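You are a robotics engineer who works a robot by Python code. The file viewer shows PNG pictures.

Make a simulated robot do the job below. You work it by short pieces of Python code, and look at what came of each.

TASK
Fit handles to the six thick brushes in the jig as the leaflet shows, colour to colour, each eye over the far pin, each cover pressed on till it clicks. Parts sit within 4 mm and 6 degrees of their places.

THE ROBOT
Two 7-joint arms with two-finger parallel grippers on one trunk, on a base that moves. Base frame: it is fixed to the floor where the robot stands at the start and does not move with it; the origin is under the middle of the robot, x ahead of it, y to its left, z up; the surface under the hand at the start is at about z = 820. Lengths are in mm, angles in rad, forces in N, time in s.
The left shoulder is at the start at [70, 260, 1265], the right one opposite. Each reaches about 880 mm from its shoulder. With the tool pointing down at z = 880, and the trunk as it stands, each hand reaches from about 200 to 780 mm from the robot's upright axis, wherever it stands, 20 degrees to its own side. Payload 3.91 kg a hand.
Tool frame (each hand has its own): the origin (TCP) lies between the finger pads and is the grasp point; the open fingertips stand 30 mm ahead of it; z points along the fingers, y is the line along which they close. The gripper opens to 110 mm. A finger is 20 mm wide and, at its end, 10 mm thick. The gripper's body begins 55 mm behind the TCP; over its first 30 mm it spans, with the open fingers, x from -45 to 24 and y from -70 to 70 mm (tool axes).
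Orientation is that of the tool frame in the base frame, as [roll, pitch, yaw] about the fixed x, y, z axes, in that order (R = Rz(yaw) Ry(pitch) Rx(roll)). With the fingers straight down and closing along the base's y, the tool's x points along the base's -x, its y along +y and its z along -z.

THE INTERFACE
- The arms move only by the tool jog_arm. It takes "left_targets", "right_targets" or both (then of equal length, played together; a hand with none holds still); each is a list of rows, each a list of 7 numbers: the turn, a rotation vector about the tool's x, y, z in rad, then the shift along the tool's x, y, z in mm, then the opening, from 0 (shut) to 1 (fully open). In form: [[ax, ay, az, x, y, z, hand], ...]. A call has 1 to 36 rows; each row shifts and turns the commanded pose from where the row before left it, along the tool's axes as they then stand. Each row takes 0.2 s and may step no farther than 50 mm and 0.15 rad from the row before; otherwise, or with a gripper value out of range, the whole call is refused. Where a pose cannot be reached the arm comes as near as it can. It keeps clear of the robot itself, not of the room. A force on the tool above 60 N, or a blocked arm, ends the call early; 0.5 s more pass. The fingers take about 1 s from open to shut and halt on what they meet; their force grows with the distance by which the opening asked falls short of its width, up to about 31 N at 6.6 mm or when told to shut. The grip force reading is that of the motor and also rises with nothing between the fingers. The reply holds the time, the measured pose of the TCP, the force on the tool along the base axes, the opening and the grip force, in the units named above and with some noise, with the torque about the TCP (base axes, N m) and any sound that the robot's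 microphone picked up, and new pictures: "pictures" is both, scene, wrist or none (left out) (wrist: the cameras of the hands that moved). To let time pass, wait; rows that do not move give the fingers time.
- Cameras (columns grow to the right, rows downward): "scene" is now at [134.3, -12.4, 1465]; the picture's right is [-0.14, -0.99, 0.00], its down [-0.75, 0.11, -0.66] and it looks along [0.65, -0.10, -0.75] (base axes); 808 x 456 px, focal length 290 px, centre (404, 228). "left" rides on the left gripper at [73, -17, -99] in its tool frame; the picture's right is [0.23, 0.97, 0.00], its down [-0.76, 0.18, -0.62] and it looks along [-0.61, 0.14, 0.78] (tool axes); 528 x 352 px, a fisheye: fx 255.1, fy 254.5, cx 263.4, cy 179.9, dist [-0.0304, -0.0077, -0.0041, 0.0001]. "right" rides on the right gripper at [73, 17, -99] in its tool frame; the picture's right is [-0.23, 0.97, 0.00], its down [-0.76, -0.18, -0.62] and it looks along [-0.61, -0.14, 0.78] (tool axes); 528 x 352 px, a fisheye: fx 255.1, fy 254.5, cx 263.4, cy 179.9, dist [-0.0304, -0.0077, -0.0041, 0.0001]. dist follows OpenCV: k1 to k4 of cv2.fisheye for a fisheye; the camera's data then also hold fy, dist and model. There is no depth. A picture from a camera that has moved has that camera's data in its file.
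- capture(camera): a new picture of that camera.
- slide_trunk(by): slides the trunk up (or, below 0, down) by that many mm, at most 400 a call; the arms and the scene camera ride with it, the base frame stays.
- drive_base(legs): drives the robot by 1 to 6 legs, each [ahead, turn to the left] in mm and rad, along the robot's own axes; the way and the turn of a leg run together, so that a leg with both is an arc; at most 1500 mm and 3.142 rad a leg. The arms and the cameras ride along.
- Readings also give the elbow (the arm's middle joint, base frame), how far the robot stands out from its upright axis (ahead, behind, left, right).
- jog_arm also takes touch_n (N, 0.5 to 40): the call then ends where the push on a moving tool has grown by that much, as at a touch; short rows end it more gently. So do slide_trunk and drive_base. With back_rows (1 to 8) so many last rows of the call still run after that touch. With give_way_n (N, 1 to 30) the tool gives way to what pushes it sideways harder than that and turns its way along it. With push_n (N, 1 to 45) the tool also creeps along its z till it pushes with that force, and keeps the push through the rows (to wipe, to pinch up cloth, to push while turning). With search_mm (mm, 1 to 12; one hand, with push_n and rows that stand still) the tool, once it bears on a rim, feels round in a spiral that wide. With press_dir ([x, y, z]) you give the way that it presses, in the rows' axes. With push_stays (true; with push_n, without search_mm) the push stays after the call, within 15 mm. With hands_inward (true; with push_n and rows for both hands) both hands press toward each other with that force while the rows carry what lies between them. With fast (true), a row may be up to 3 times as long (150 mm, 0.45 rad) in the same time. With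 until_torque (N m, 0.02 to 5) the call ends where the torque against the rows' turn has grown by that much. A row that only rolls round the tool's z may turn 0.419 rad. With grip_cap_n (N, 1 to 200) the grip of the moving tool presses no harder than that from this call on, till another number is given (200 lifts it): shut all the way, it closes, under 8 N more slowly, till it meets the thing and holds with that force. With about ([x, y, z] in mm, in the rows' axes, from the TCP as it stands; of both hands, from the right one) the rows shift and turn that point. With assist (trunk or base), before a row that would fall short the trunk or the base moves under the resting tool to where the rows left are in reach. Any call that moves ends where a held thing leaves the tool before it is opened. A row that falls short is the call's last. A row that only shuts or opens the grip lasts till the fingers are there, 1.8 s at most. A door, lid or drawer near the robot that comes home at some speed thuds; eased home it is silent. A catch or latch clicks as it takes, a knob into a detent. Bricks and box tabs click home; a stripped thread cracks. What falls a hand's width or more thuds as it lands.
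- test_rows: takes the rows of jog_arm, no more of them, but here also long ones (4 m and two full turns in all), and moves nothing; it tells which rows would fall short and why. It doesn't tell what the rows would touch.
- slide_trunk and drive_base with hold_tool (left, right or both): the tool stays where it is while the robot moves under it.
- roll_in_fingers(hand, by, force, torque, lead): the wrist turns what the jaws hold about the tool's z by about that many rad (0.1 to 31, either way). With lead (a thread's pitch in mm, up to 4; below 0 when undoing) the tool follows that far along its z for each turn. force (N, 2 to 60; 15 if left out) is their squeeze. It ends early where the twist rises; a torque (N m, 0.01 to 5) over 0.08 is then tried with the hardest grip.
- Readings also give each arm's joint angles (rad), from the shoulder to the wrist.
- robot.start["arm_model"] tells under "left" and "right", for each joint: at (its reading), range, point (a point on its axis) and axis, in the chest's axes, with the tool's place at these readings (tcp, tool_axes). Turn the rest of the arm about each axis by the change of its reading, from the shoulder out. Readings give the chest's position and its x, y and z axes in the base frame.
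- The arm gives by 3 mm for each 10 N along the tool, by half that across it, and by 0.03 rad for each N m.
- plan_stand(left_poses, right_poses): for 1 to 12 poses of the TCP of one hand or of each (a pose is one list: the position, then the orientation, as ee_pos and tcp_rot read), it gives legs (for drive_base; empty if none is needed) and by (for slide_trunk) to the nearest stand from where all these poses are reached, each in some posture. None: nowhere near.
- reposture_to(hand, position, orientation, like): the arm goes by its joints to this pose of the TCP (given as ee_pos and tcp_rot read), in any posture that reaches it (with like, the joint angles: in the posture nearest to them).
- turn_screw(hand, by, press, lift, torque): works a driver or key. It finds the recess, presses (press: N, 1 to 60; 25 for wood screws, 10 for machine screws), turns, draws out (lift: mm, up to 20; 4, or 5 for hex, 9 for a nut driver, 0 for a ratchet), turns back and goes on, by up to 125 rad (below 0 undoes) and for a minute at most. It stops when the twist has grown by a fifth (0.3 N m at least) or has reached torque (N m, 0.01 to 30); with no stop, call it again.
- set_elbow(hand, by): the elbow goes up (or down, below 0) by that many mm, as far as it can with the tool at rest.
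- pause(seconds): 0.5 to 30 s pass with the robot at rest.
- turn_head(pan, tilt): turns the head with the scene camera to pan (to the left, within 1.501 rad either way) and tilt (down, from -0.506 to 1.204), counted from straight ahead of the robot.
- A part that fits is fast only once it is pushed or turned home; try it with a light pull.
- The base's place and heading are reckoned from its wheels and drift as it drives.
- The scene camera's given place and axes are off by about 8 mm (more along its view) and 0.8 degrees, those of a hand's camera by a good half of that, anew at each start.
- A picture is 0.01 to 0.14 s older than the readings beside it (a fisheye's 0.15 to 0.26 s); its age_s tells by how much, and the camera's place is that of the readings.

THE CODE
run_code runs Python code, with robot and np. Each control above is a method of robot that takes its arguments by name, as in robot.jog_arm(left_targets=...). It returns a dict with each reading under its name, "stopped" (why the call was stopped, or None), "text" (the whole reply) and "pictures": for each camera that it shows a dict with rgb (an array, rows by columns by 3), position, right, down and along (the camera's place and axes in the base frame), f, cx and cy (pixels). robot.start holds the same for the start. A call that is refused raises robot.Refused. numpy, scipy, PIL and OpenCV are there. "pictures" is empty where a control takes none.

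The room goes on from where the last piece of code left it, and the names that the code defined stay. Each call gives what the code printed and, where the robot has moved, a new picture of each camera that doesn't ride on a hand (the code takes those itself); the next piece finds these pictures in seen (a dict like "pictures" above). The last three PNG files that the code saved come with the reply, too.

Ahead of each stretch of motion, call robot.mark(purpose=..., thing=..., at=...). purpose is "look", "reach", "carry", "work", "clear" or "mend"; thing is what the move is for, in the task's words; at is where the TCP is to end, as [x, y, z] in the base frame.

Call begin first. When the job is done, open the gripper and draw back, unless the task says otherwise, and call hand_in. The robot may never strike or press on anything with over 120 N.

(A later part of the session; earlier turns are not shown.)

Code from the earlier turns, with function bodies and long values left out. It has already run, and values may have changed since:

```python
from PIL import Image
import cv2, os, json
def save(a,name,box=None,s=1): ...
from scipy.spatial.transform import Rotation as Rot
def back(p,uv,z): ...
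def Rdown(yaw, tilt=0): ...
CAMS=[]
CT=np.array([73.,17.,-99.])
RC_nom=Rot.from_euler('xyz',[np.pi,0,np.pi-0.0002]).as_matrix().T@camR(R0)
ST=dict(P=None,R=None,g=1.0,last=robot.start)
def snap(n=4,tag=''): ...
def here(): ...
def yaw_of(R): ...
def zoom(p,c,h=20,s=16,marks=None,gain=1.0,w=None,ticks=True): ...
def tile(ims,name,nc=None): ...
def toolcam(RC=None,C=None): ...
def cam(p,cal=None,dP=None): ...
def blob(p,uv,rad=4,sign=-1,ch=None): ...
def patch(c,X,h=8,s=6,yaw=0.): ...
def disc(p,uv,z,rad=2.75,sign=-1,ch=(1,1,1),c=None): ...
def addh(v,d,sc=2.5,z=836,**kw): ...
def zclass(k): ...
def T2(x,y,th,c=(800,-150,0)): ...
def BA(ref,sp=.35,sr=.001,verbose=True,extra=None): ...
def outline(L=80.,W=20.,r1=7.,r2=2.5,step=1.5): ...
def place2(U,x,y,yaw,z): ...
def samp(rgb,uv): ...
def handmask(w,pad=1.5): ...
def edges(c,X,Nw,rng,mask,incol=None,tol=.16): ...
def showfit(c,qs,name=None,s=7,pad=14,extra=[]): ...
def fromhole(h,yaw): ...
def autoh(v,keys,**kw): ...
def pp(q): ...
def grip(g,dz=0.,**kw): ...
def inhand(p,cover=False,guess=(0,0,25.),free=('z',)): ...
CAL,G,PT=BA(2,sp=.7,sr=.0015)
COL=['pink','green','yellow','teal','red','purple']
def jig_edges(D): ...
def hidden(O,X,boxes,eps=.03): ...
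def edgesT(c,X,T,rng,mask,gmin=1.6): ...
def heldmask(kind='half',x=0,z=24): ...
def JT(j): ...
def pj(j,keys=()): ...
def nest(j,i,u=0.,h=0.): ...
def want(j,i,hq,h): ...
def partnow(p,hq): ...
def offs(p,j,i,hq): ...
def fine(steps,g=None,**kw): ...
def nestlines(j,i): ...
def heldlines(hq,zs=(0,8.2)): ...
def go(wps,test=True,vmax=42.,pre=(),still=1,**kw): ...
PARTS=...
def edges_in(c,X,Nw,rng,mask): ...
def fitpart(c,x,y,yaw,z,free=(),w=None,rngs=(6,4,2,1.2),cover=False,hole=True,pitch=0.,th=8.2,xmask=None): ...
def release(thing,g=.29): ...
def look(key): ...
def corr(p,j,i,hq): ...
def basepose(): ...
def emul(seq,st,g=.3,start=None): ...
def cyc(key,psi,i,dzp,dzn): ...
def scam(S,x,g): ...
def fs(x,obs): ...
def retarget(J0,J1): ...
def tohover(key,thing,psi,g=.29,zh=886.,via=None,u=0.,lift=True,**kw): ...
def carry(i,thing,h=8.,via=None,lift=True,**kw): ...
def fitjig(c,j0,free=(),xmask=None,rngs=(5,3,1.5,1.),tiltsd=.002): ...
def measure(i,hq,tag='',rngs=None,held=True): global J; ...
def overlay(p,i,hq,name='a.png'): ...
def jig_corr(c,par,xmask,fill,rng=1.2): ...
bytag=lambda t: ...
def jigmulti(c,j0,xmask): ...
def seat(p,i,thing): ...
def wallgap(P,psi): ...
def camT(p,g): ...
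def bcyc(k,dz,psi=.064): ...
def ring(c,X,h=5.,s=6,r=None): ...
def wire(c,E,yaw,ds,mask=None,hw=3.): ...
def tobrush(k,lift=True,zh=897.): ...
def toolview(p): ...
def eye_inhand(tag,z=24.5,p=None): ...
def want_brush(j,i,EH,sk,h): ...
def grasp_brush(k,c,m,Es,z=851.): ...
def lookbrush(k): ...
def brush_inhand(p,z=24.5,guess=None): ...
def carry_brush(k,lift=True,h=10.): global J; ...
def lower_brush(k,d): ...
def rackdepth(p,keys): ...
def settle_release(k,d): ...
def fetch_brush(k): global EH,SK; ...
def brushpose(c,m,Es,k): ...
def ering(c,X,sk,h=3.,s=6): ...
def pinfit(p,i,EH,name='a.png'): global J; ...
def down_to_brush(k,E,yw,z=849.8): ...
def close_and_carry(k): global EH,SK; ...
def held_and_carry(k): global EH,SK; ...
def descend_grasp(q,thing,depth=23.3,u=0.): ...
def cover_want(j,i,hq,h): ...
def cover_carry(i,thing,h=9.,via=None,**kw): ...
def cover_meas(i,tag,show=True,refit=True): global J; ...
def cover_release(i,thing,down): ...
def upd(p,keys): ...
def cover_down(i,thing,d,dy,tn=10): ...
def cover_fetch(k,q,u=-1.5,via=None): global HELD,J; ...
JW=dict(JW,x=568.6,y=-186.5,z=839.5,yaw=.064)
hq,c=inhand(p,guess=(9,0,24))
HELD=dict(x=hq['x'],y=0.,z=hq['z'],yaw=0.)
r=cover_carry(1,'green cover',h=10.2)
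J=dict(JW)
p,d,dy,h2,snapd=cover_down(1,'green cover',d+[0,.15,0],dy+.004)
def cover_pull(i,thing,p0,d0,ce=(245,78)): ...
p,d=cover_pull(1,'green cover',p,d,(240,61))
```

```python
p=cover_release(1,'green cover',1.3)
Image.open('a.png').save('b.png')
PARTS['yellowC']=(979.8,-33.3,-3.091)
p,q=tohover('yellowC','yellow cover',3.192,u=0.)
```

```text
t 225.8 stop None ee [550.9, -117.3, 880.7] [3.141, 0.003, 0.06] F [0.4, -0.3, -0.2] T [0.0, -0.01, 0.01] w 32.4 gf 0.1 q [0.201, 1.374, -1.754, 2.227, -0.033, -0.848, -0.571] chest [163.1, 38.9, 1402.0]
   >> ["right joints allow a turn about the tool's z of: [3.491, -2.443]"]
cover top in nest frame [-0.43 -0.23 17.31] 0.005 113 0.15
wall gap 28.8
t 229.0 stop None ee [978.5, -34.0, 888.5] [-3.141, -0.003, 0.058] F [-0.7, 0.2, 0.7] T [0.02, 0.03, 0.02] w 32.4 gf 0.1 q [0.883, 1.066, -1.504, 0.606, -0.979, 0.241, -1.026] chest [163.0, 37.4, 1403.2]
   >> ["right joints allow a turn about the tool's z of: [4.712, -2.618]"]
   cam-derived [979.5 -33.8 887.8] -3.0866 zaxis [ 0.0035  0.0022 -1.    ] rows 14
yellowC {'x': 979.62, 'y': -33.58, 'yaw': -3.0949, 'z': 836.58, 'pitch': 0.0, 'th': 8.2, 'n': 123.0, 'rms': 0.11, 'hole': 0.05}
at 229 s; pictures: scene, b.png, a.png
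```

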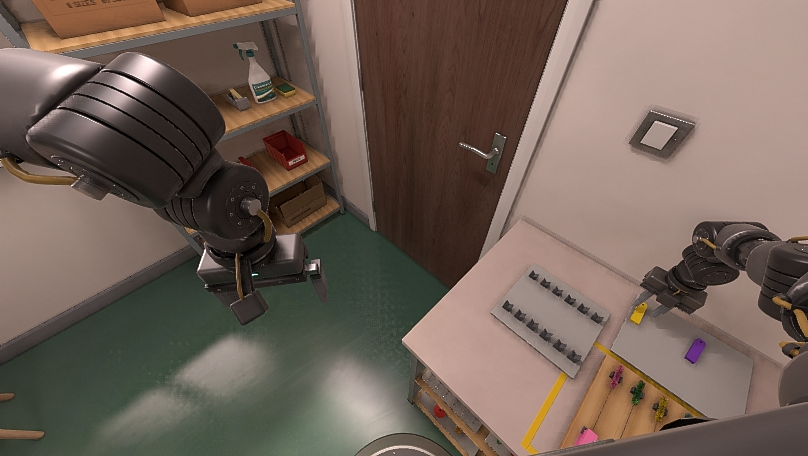

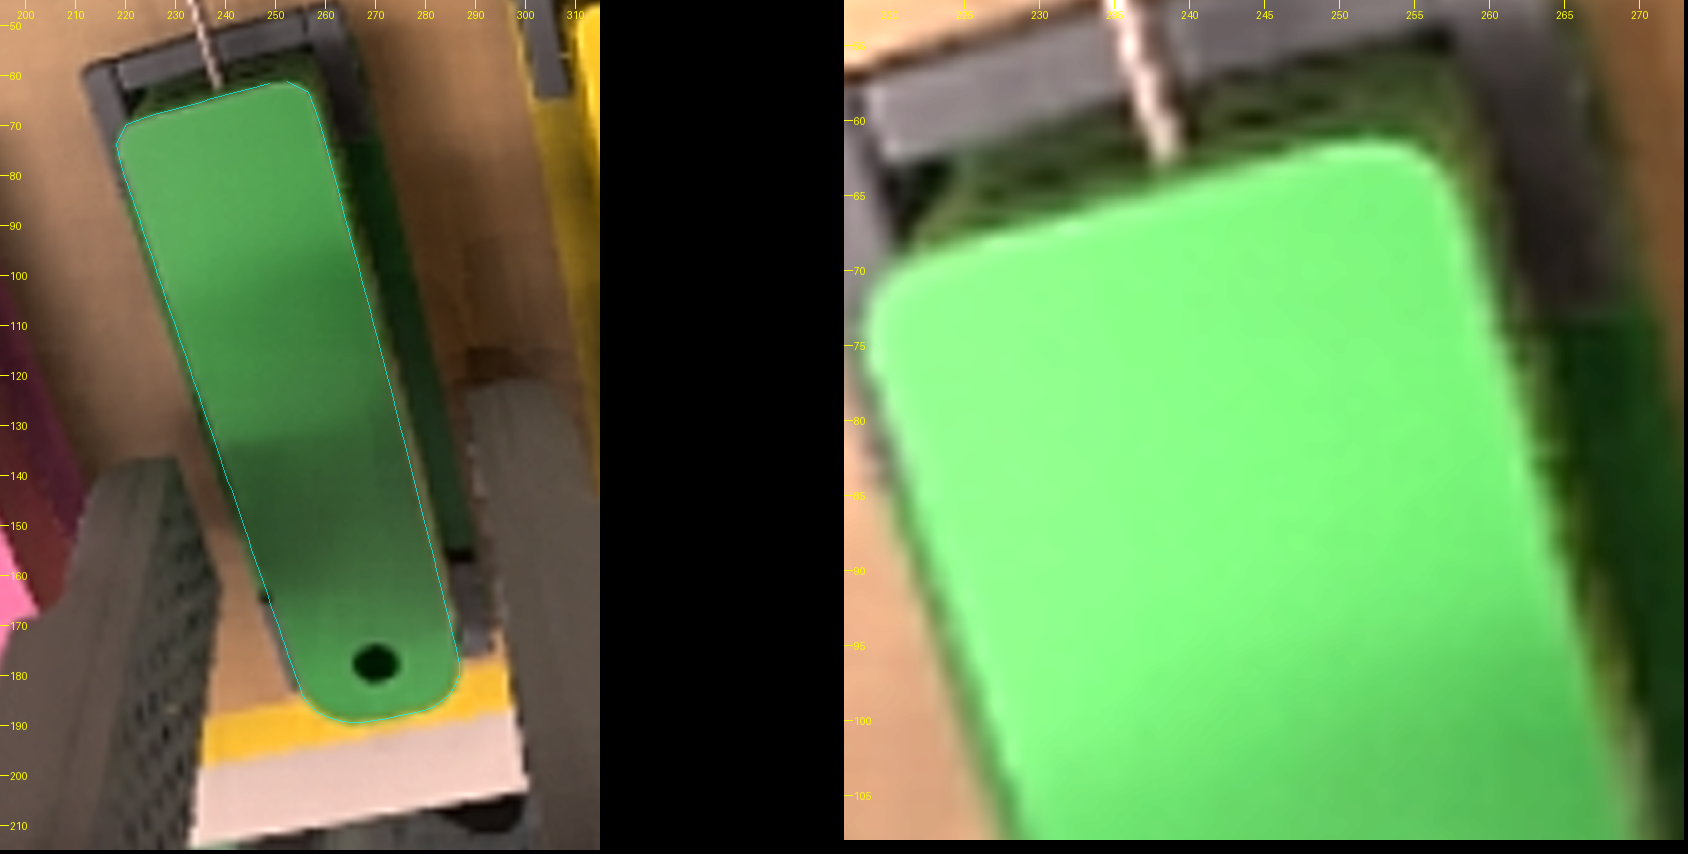

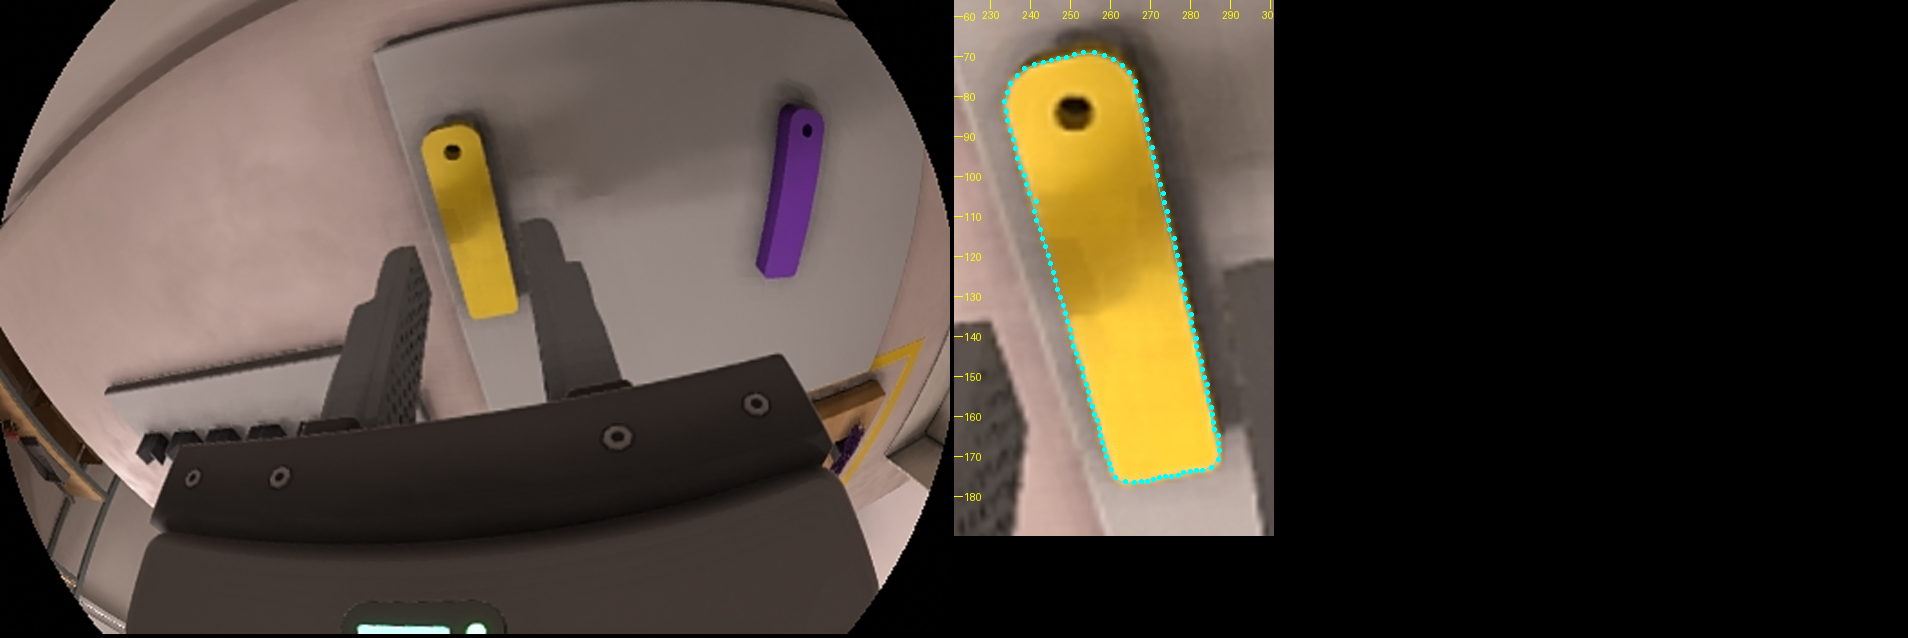

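```python
upd(p,['purpleC'])
FL=np.pi
def inhand(p,cover=False,guess=(0,0,25.),free=('z',)):
    Fm=np.diag([1.,-1,-1]); RC=Fm@Rot.from_rotvec(CAL['dr']).as_matrix()@RC_nom
    c=toolcam(RC,Fm@(CT+CAL['dt'])); c.update(rgb=p['rgb'],w=p['w'])
    q=fitpart(c,guess[0],guess[1],FL,-guess[2],free=free,cover=cover,th=8.3); return q,c
def descend_grasp(q,thing,depth=23.3,u=0.):
    P,R=here(); W=np.array([q['x']+u*np.cos(q['yaw']),q['y']+u*np.sin(q['yaw']),q['z']+depth])
    dyaw=(q['yaw']+np.pi-FL-yaw_of(R)+np.pi)%(2*np.pi)-np.pi; d=W-P
    g=ST['g']; assert np.hypot(*d[:2])<9 and abs(dyaw)<.1
    t=emul([(W-[0,0,10],ST['yaw'],0)],basepose()); assert t=='OK',t
    robot.mark(purpose='reach',thing=thing,at=W.tolist())
    st=[(d[0]*.75,d[1]*.75,d[2]*.4,dyaw,g),(d[0]*.25,d[1]*.25,d[2]*.42,0,g),(0,0,d[2]*.18,0,g)]
    fine(st+[(0,0,0,0,0.)])
    p=snap(6,'held '+thing); hq,c=inhand(p,guess=(-u*np.cos(FL),0,depth)); print('in hand',pp(hq)); return p,hq,c
def cover_fetch(k,q,u=-1.5,via=None):
    global HELD,J
    i=COL.index(k); thing=k+' cover'
    p,hq,c=descend_grasp(q,thing,depth=23.8,u=u)
    assert 18<p['w']<20.5 and hq['rms']<.35 and abs(hq['y'])<.6 and abs(hq['yaw']-FL)<.015 and 21.5<-hq['z']<26.5
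    HELD=dict(x=hq['x'],y=0.,z=hq['z'],yaw=FL); del PARTS[k+'C']
    r=cover_carry(i,thing,h=10.2,via=via); assert r and not r['stopped']
    J=dict(JW); p,d,dy,h2=cover_meas(i,thing+' over half'); return p,d,dy,h2
print(cover_want(JW,2,dict(x=-1,y=0,z=-24,yaw=np.pi),10.2),ST['yaw'])
p,d,dy,h2=cover_fetch('yellow',q,u=-1.)
```

```text
purpleC [ 980.469 -169.569    3.076] {'x': 979.24, 'y': -170.94, 'yaw': 3.0727, 'z': 837.3, 'pitch': 0.0, 'th': 8.2, 'n': 123.0, 'rms': 0.11, 'hole': 0.06}
(array([ 565.69604564, -163.57450279,  889.8       ]), np.float64(0.06795783192058953)) 3.192
t 230.7 stop None ee [979.2, -32.8, 859.6] [-3.138, -0.001, 0.047] F [-0.8, 0.1, 0.3] T [0.01, 0.01, 0.0] w 19.4 gf 31.3 q [0.869, 0.923, -1.644, 0.344, -0.911, 0.419, -1.04] chest [162.7, 38.3, 1402.9]
   >> ["right joints allow a turn about the tool's z of: [4.014, -2.618]"]
in hand {'x': -0.86, 'y': 0.05, 'yaw': 3.1414, 'z': -21.82, 'pitch': 0.0, 'th': 8.3, 'n': 67.0, 'rms': 0.13, 'hole': 0.09}
wall gap 28.8
t 236.6 stop None ee [565.5, -163.3, 887.6] [-3.142, 0.003, -3.076] F [1.2, 0.7, 0.6] T [0.01, 0.01, 0.0] w 19.3 gf 31.2 q [-0.176, 1.45, -1.492, 2.19, 0.134, -0.738, 2.403] chest [164.0, 39.2, 1402.5]
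   >> ["right joints allow a turn about the tool's z of: [0.524, -5.411]"]
   cam-derived [ 565.3 -163.   887.9] 0.0655 zaxis [ 0.0044  0.0018 -1.    ] rows 27
held {'x': -0.89, 'y': 0.08, 'yaw': 3.1411, 'z': -22.07, 'pitch': 0.0, 'th': 8.3, 'n': 62.0, 'rms': 0.15, 'hole': 0.09}
{'x': 567.88, 'y': -186.62, 'z': 839.28, 'yaw': 0.0635, 'rx': 0.0012, 'ry': 0.0005, 'n': 134.0, 'rms': 0.26, 'inl': 111.0} cover-half [ 0.34  0.73 10.39] -0.002
at 237 s; pictures: scene, a.png
```

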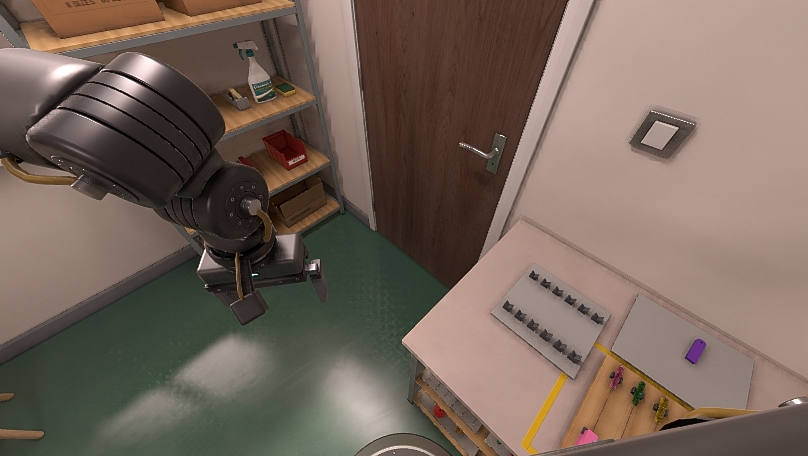

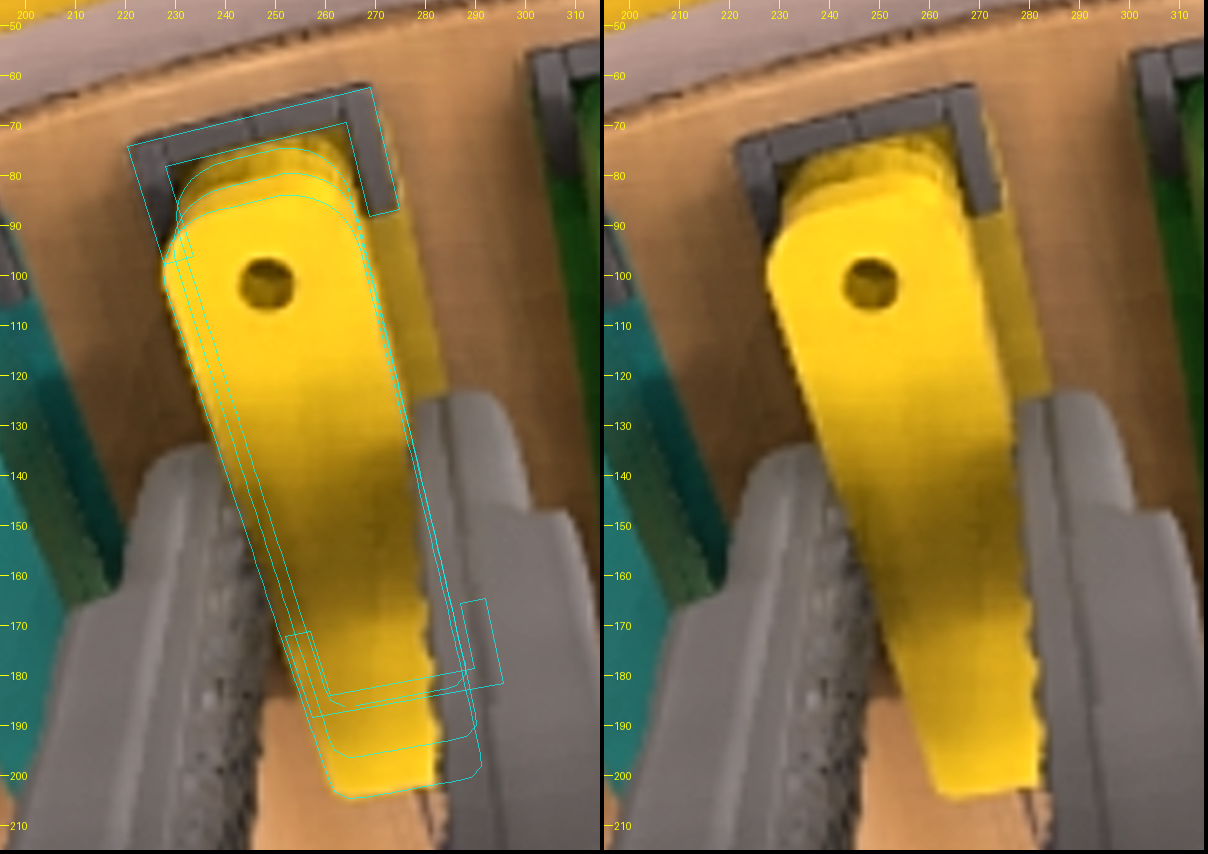

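```python
p,d,dy,h2,snapd=cover_down(2,'yellow cover',d,dy); print(snapd)
```

```text
t 238.3 stop stopped in row 6 (right hand): the force on the tool changed by as much as was asked; the commanded pose now lies on the row's line, as far along as the tool got ee [563.4, -164.3, 879.6] [-3.142, 0.001, -3.076] F [0.7, -0.2, 1.5] T [0.04, 0.05, 0.01] w 19.3 gf 31.0 q [-0.175, 1.431, -1.487, 2.164, 0.126, -0.73, 2.407] chest [163.8, 38.8, 1402.4]
   >> ["right joints allow a turn about the tool's z of: [0.524, -5.411]", 'heard: snap', "stopped in row 6 (right hand): the force on the tool changed by as much as was asked; the commanded pose now lies on the row's line, as far along as the tool got"]
held {'x': -0.87, 'y': 0.07, 'yaw': 3.1418, 'z': -22.0, 'pitch': 0.0, 'th': 8.3, 'n': 65.0, 'rms': 0.2, 'hole': 0.14}
{'x': 567.86, 'y': -186.94, 'z': 838.84, 'yaw': 0.0634, 'rx': 0.0003, 'ry': 0.0006, 'n': 137.0, 'rms': 0.28, 'inl': 113.0} cover-half [0.01 0.03 1.44] -0.0019
True
at 238 s; pictures: scene, a.png
```

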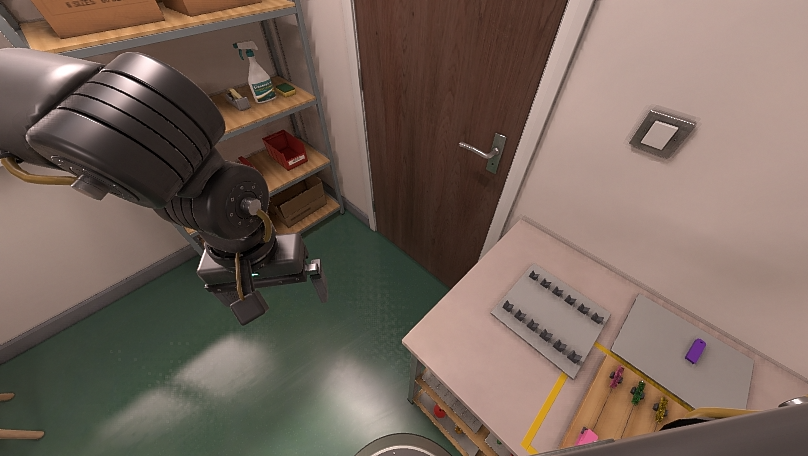

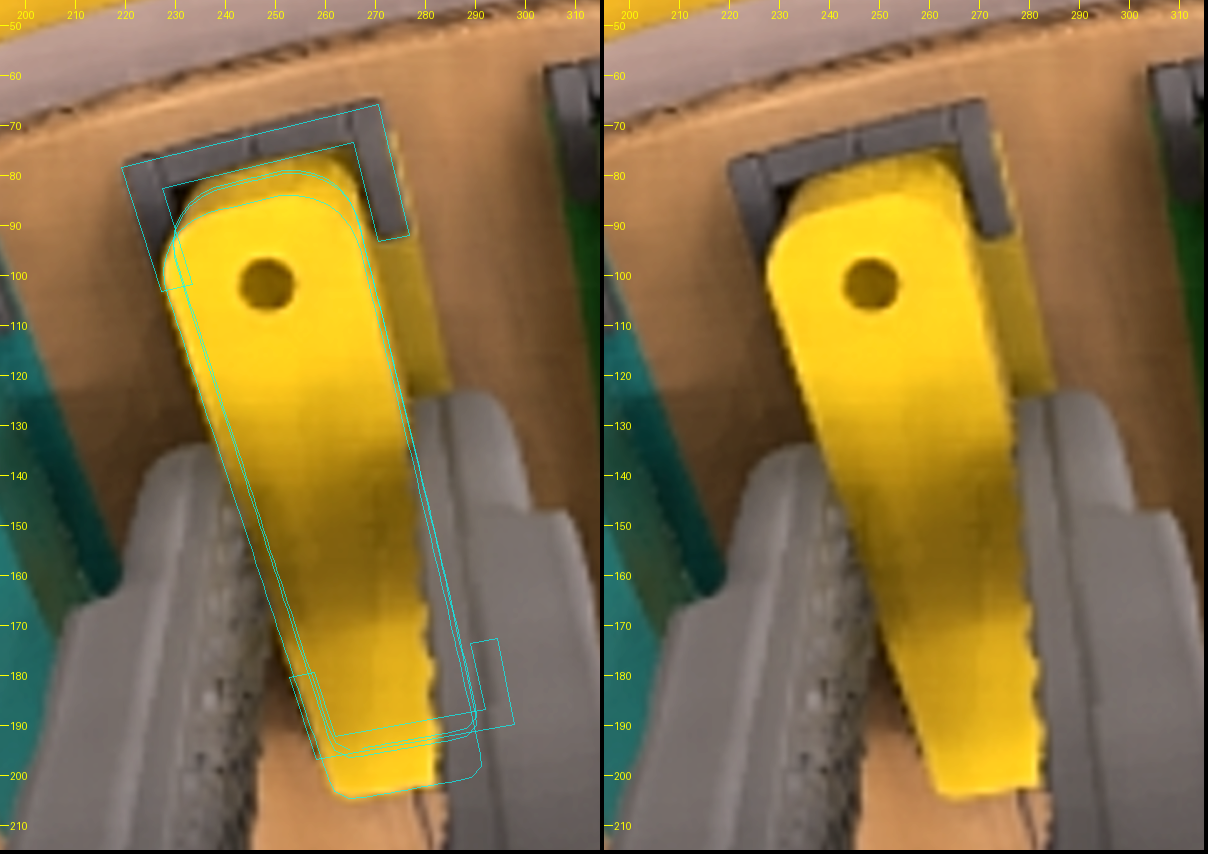

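```python
p,d=cover_pull(2,'yellow cover',p,d-[0,0,.4],(247,84))
```

```text
t 238.8 stop None ee [565.3, -163.9, 881.1] [-3.142, 0.003, -3.076] F [0.9, -0.3, -0.2] T [-0.03, -0.01, 0.03] w 19.3 gf 31.0 q [-0.176, 1.435, -1.489, 2.169, 0.131, -0.731, 2.405] chest [162.7, 37.4, 1401.7]
   >> ["right joints allow a turn about the tool's z of: [0.524, -5.411]"]
held {'x': -0.88, 'y': 0.08, 'yaw': 3.1419, 'z': -22.03, 'pitch': 0.0, 'th': 8.3, 'n': 67.0, 'rms': 0.21, 'hole': 0.15}
{'x': 568.63, 'y': -186.59, 'z': 840.93, 'yaw': 0.0627, 'rx': 0.0004, 'ry': 0.0012, 'n': 136.0, 'rms': 0.27, 'inl': 101.0} cover-half [0.1  0.15 2.03] -0.0018
at 239 s; pictures: scene, b.png
```

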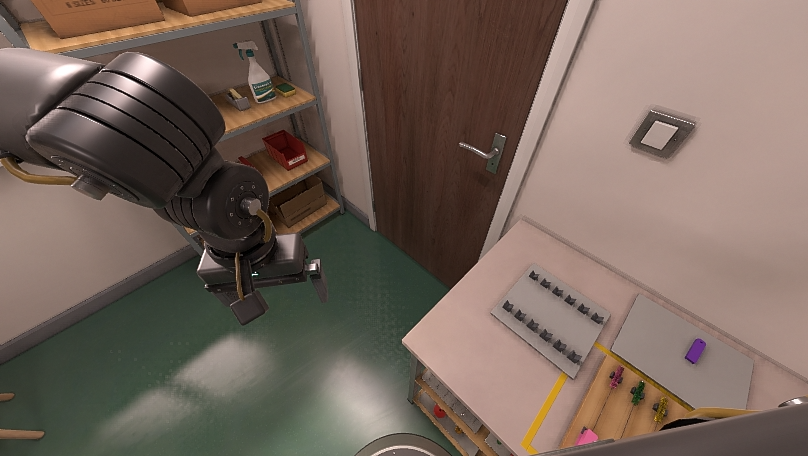

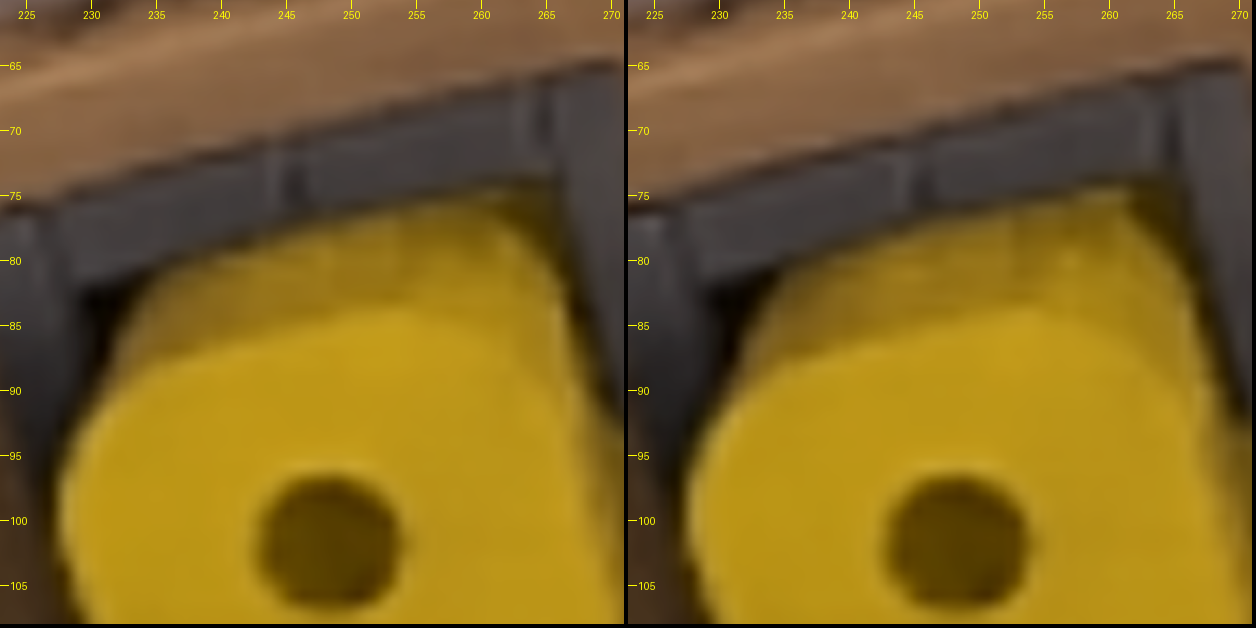

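```python
p=cover_release(2,'yellow cover',1.2)
Image.open('a.png').save('b.png')
FL=0.
p,q=tohover('purpleC','purple cover',PARTS['purpleC'][2]-np.pi,u=0.)
```

```text
t 239.5 stop None ee [564.4, -163.8, 880.0] [-3.142, 0.003, -3.076] F [0.3, 0.0, -0.1] T [-0.03, -0.03, -0.01] w 32.3 gf 0.1 q [-0.176, 1.433, -1.487, 2.166, 0.129, -0.731, 2.405] chest [162.5, 37.5, 1401.7]
   >> ["right joints allow a turn about the tool's z of: [0.524, -5.411]"]
cover top in nest frame [-0.23 -0.47 17.71] 0.0037 115 0.16
wall gap 81.4
t 242.6 stop None ee [978.1, -168.7, 883.8] [3.139, -0.006, 3.074] F [-0.1, 1.1, 0.4] T [-0.03, 0.01, 0.01] w 32.3 gf 0.1 q [0.675, 1.122, -1.485, 0.372, -0.897, 0.504, 2.047] chest [162.8, 37.8, 1402.9]
   >> ["right joints allow a turn about the tool's z of: [1.047, -5.76]"]
   cam-derived [ 979.2 -169.2  883.7] -0.0695 zaxis [-0.0058  0.002  -1.    ] rows 13
purpleC {'x': 978.36, 'y': -171.37, 'yaw': 3.0785, 'z': 837.11, 'pitch': 0.0, 'th': 8.2, 'n': 123.0, 'rms': 0.14, 'hole': 0.08}
at 243 s; pictures: scene, b.png, a.png
```

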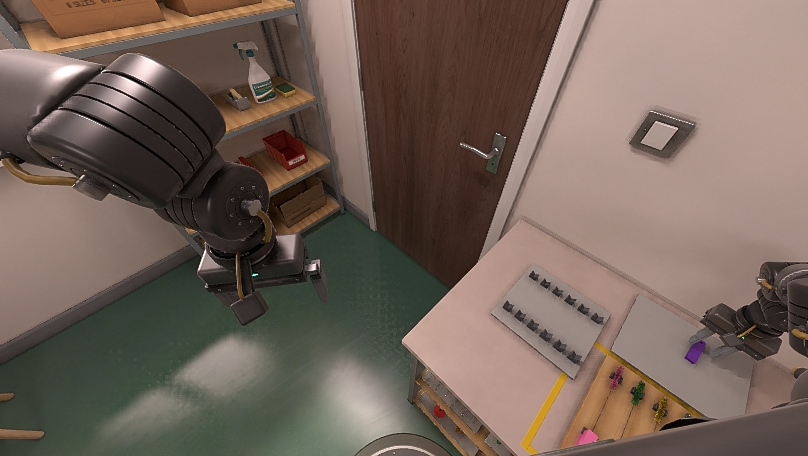

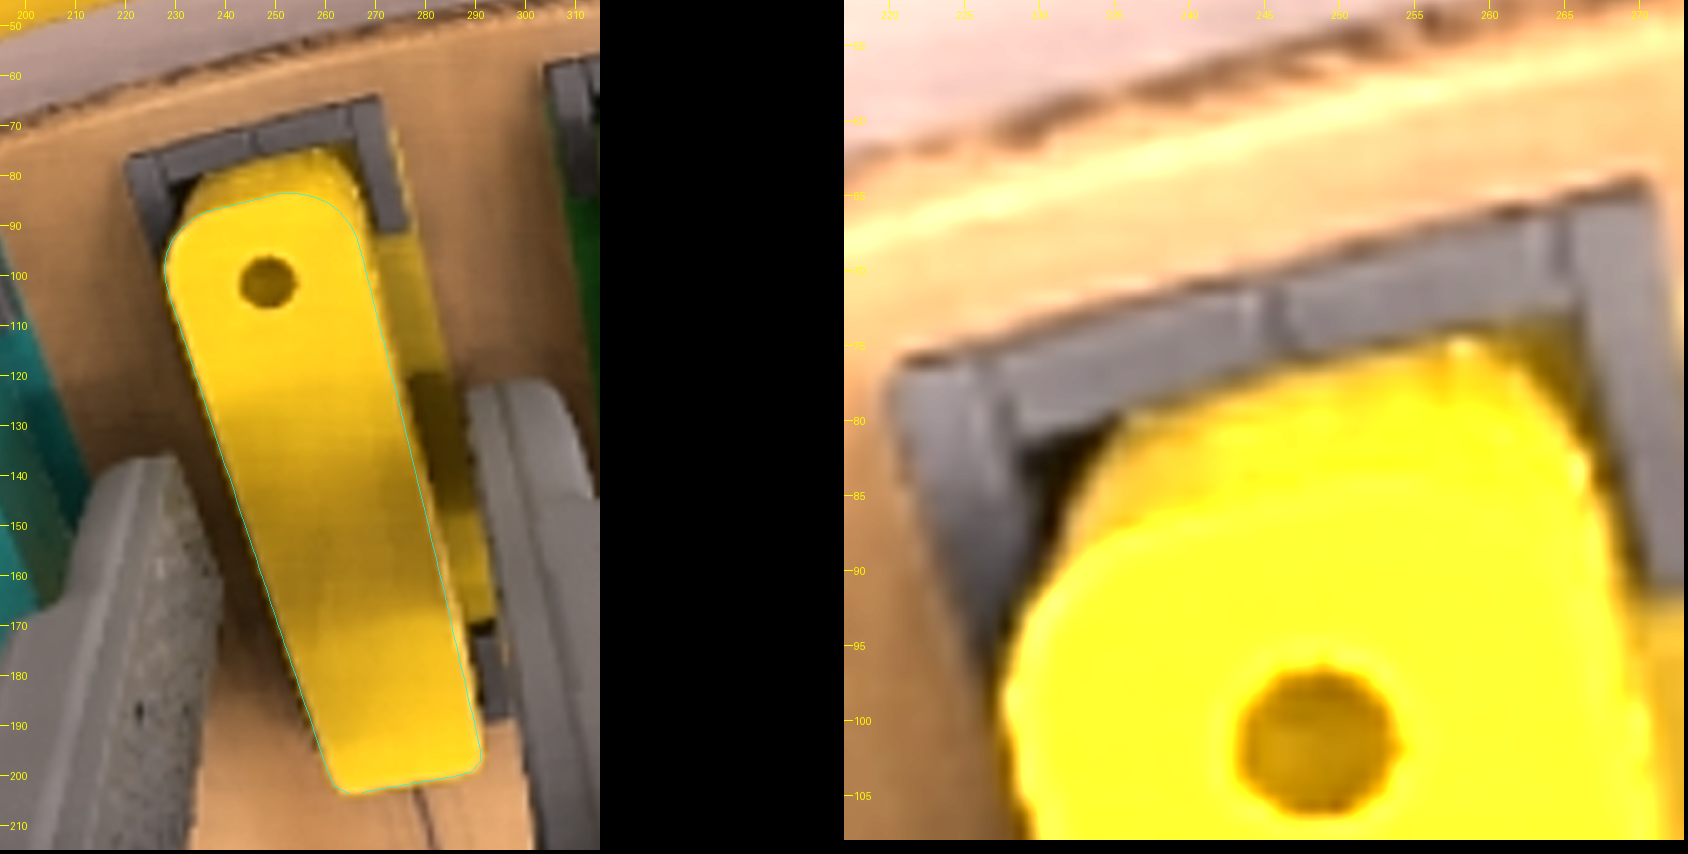

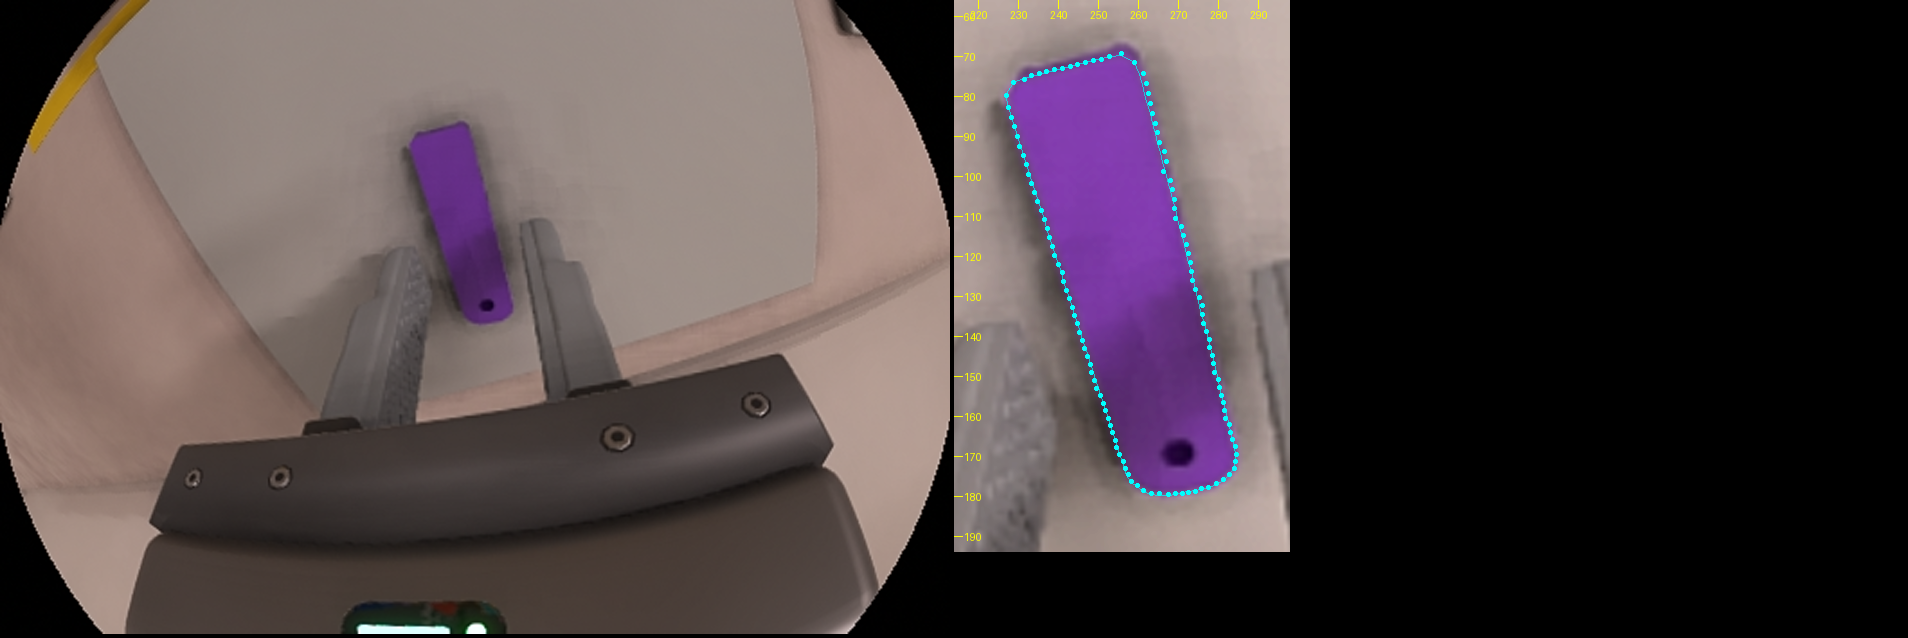

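```python
q_=[a for a in CAMS if a['tag']=='hover tealC'][-1]; c=cam(q_)
print(back(c,np.array([783,268])/1.8,821.).round(0))
q_=[a for a in CAMS if a['tag']=='teal brush released'][-1]; c2=cam(q_)
for uv in ([135,457],[247,592],[0,505]): print(back(c2,np.array(uv)/2.4,821.).round(0))
W,yw=cover_want(JW,5,dict(x=1,y=0,z=-24,yaw=0.),10.2); P=np.array([979,-171,906.]); 
for t in np.linspace(0,1,9):
    X=P*(1-t)+(W+[40,12,19])*t; ps=-.06*(1-t)+yw*t; R=Rdown(ps)
    print(X.round(0),round(ps,2),'cam min y',round((X+R@np.array([73,17,-99]))[1]-27),'body min y',round(min((X+R@np.array([a,b,-55]))[1] for a in (-45,24) for b in (-70,70))))
```

```text
[ 853. -425.  821.]
[ 661. -441.  821.]
[ 757. -431.  821.]
[ 676. -691.  821.]
[ 979. -171.  906.] -0.06 cam min y -177 body min y -244
[ 934. -186.  906.] 0.35 cam min y -222 body min y -260
[ 888. -201.  907.] 0.76 cam min y -266 body min y -269
[ 843. -217.  907.] 1.16 cam min y -304 body min y -266
[ 797. -232.  907.] 1.57 cam min y -332 body min y -256
[ 752. -247.  908.] 1.98 cam min y -348 body min y -297
[ 707. -262.  908.] 2.39 cam min y -351 body min y -330
[ 661. -277.  908.] 2.8 cam min y -345 body min y -351
[ 616. -292.  909.] 3.21 cam min y -332 body min y -365
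at 243 s; pictures: none, as the robot has not moved
```

```python
p,d,dy,h2=cover_fetch('purple',q,u=0.)
```

```text
t 244.0 stop None ee [978.5, -171.0, 862.2] [-3.138, -0.001, 3.081] F [-0.2, -1.0, 1.0] T [-0.01, -0.01, 0.03] w 19.3 gf 30.3 q [0.661, 1.042, -1.688, 0.269, -0.744, 0.658, 2.185] chest [163.1, 38.0, 1402.9]
   >> ["right joints allow a turn about the tool's z of: [0.698, -5.934]"]
in hand {'x': -0.27, 'y': 0.12, 'yaw': 0.0009, 'z': -24.54, 'pitch': 0.0, 'th': 8.3, 'n': 71.0, 'rms': 0.16, 'hole': 0.05}
wall gap 82.0
t 250.1 stop None ee [576.4, -304.3, 890.6] [3.14, 0.0, 0.066] F [-0.4, 0.2, -0.6] T [0.01, -0.01, 0.04] w 19.3 gf 31.2 q [-0.307, 1.477, -1.799, 1.922, 0.583, -0.387, -0.859] chest [163.0, 39.5, 1403.1]
   >> ["right joints allow a turn about the tool's z of: [3.84, -2.094]"]
   cam-derived [ 577.5 -304.1  889.6] -3.0768 zaxis [ 5.e-04  1.e-04 -1.e+00] rows 28
held {'x': -0.35, 'y': 0.12, 'yaw': -0.002, 'z': -24.78, 'pitch': 0.0, 'th': 8.3, 'n': 65.0, 'rms': 0.15, 'hole': 0.05}
{'x': 568.56, 'y': -185.91, 'z': 839.12, 'yaw': 0.06, 'rx': -0.0005, 'ry': -0.0011, 'n': 122.0, 'rms': 0.22, 'inl': 109.0} cover-half [ 1.05 -0.37  9.44] 0.0037
at 250 s; pictures: scene, a.png
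```

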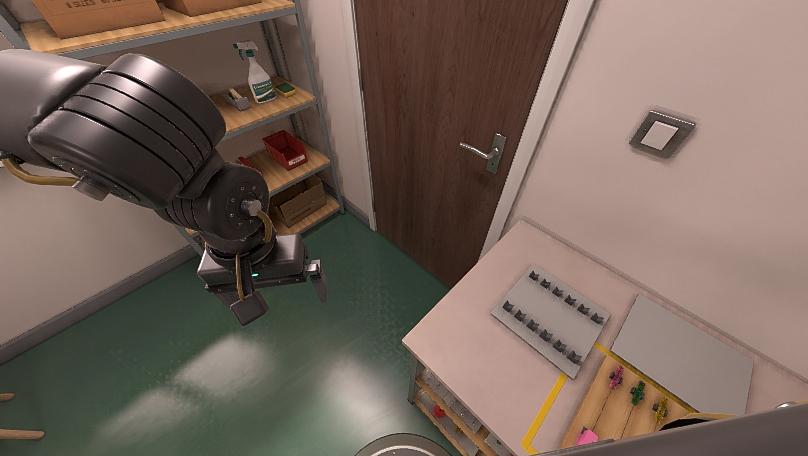

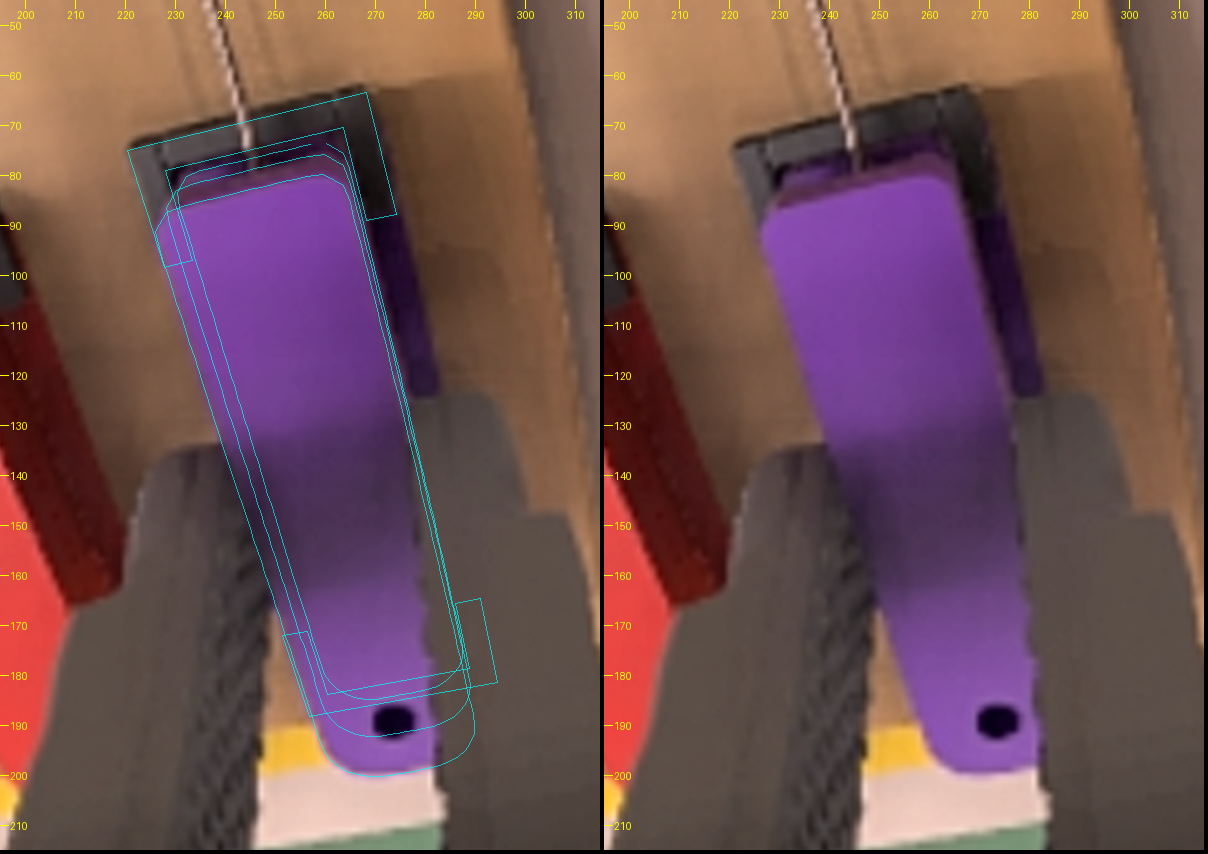

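```python
p,d,dy,h2,snapd=cover_down(5,'purple cover',d,dy*.5); print(snapd)
```

```text
t 252.0 stop stopped in row 6 (right hand): the force on the tool changed by as much as was asked; the commanded pose now lies on the row's line, as far along as the tool got ee [574.9, -303.2, 881.7] [-3.141, 0.0, 0.066] F [0.9, -0.3, 1.1] T [0.01, -0.01, 0.0] w 19.3 gf 30.9 q [-0.304, 1.457, -1.792, 1.902, 0.574, -0.391, -0.852] chest [162.6, 39.1, 1403.0]
   >> ["right joints allow a turn about the tool's z of: [3.84, -2.094]", 'heard: snap', "stopped in row 6 (right hand): the force on the tool changed by as much as was asked; the commanded pose now lies on the row's line, as far along as the tool got"]
held {'x': -0.33, 'y': 0.03, 'yaw': -0.0033, 'z': -24.76, 'pitch': 0.0, 'th': 8.3, 'n': 67.0, 'rms': 0.18, 'hole': 0.08}
{'x': 567.72, 'y': -185.59, 'z': 840.68, 'yaw': 0.0649, 'rx': 0.0004, 'ry': -0.0009, 'n': 120.0, 'rms': 0.2, 'inl': 104.0} cover-half [-1.08  0.84  1.35] -0.0016
True
at 252 s; pictures: scene, a.png
```

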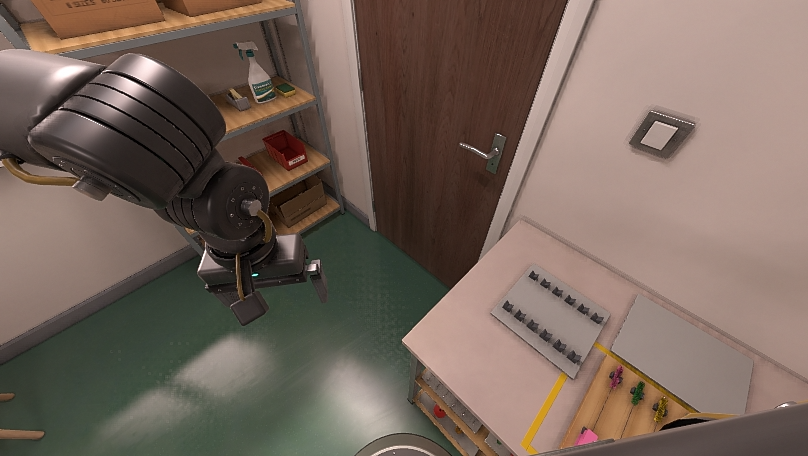

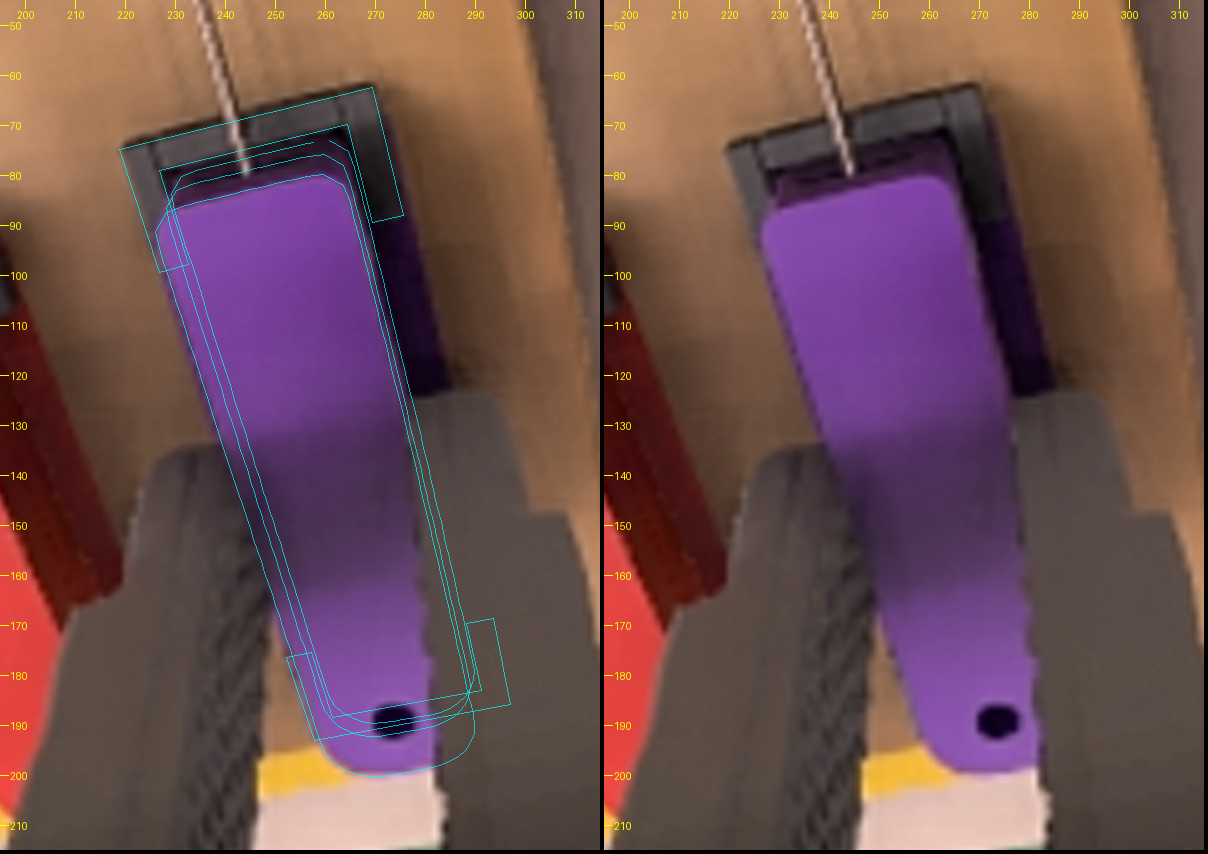

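```python
p,d=cover_pull(5,'purple cover',p,d-[0,0,.3],(245,80))
```

```text
t 252.5 stop None ee [575.9, -305.4, 883.9] [-3.141, 0.0, 0.066] F [0.2, -0.8, -0.5] T [-0.01, 0.0, -0.01] w 19.3 gf 31.5 q [-0.305, 1.461, -1.792, 1.908, 0.574, -0.393, -0.853] chest [162.8, 38.6, 1404.3]
   >> ["right joints allow a turn about the tool's z of: [3.84, -2.094]"]
held {'x': -0.33, 'y': 0.02, 'yaw': -0.0037, 'z': -24.77, 'pitch': 0.0, 'th': 8.3, 'n': 68.0, 'rms': 0.21, 'hole': 0.09}
{'x': 569.52, 'y': -185.95, 'z': 840.71, 'yaw': 0.0632, 'rx': 0.0018, 'ry': -0.0008, 'n': 121.0, 'rms': 0.18, 'inl': 115.0} cover-half [-0.97  0.87  1.7 ] -0.0004
at 253 s; pictures: scene, b.png
```

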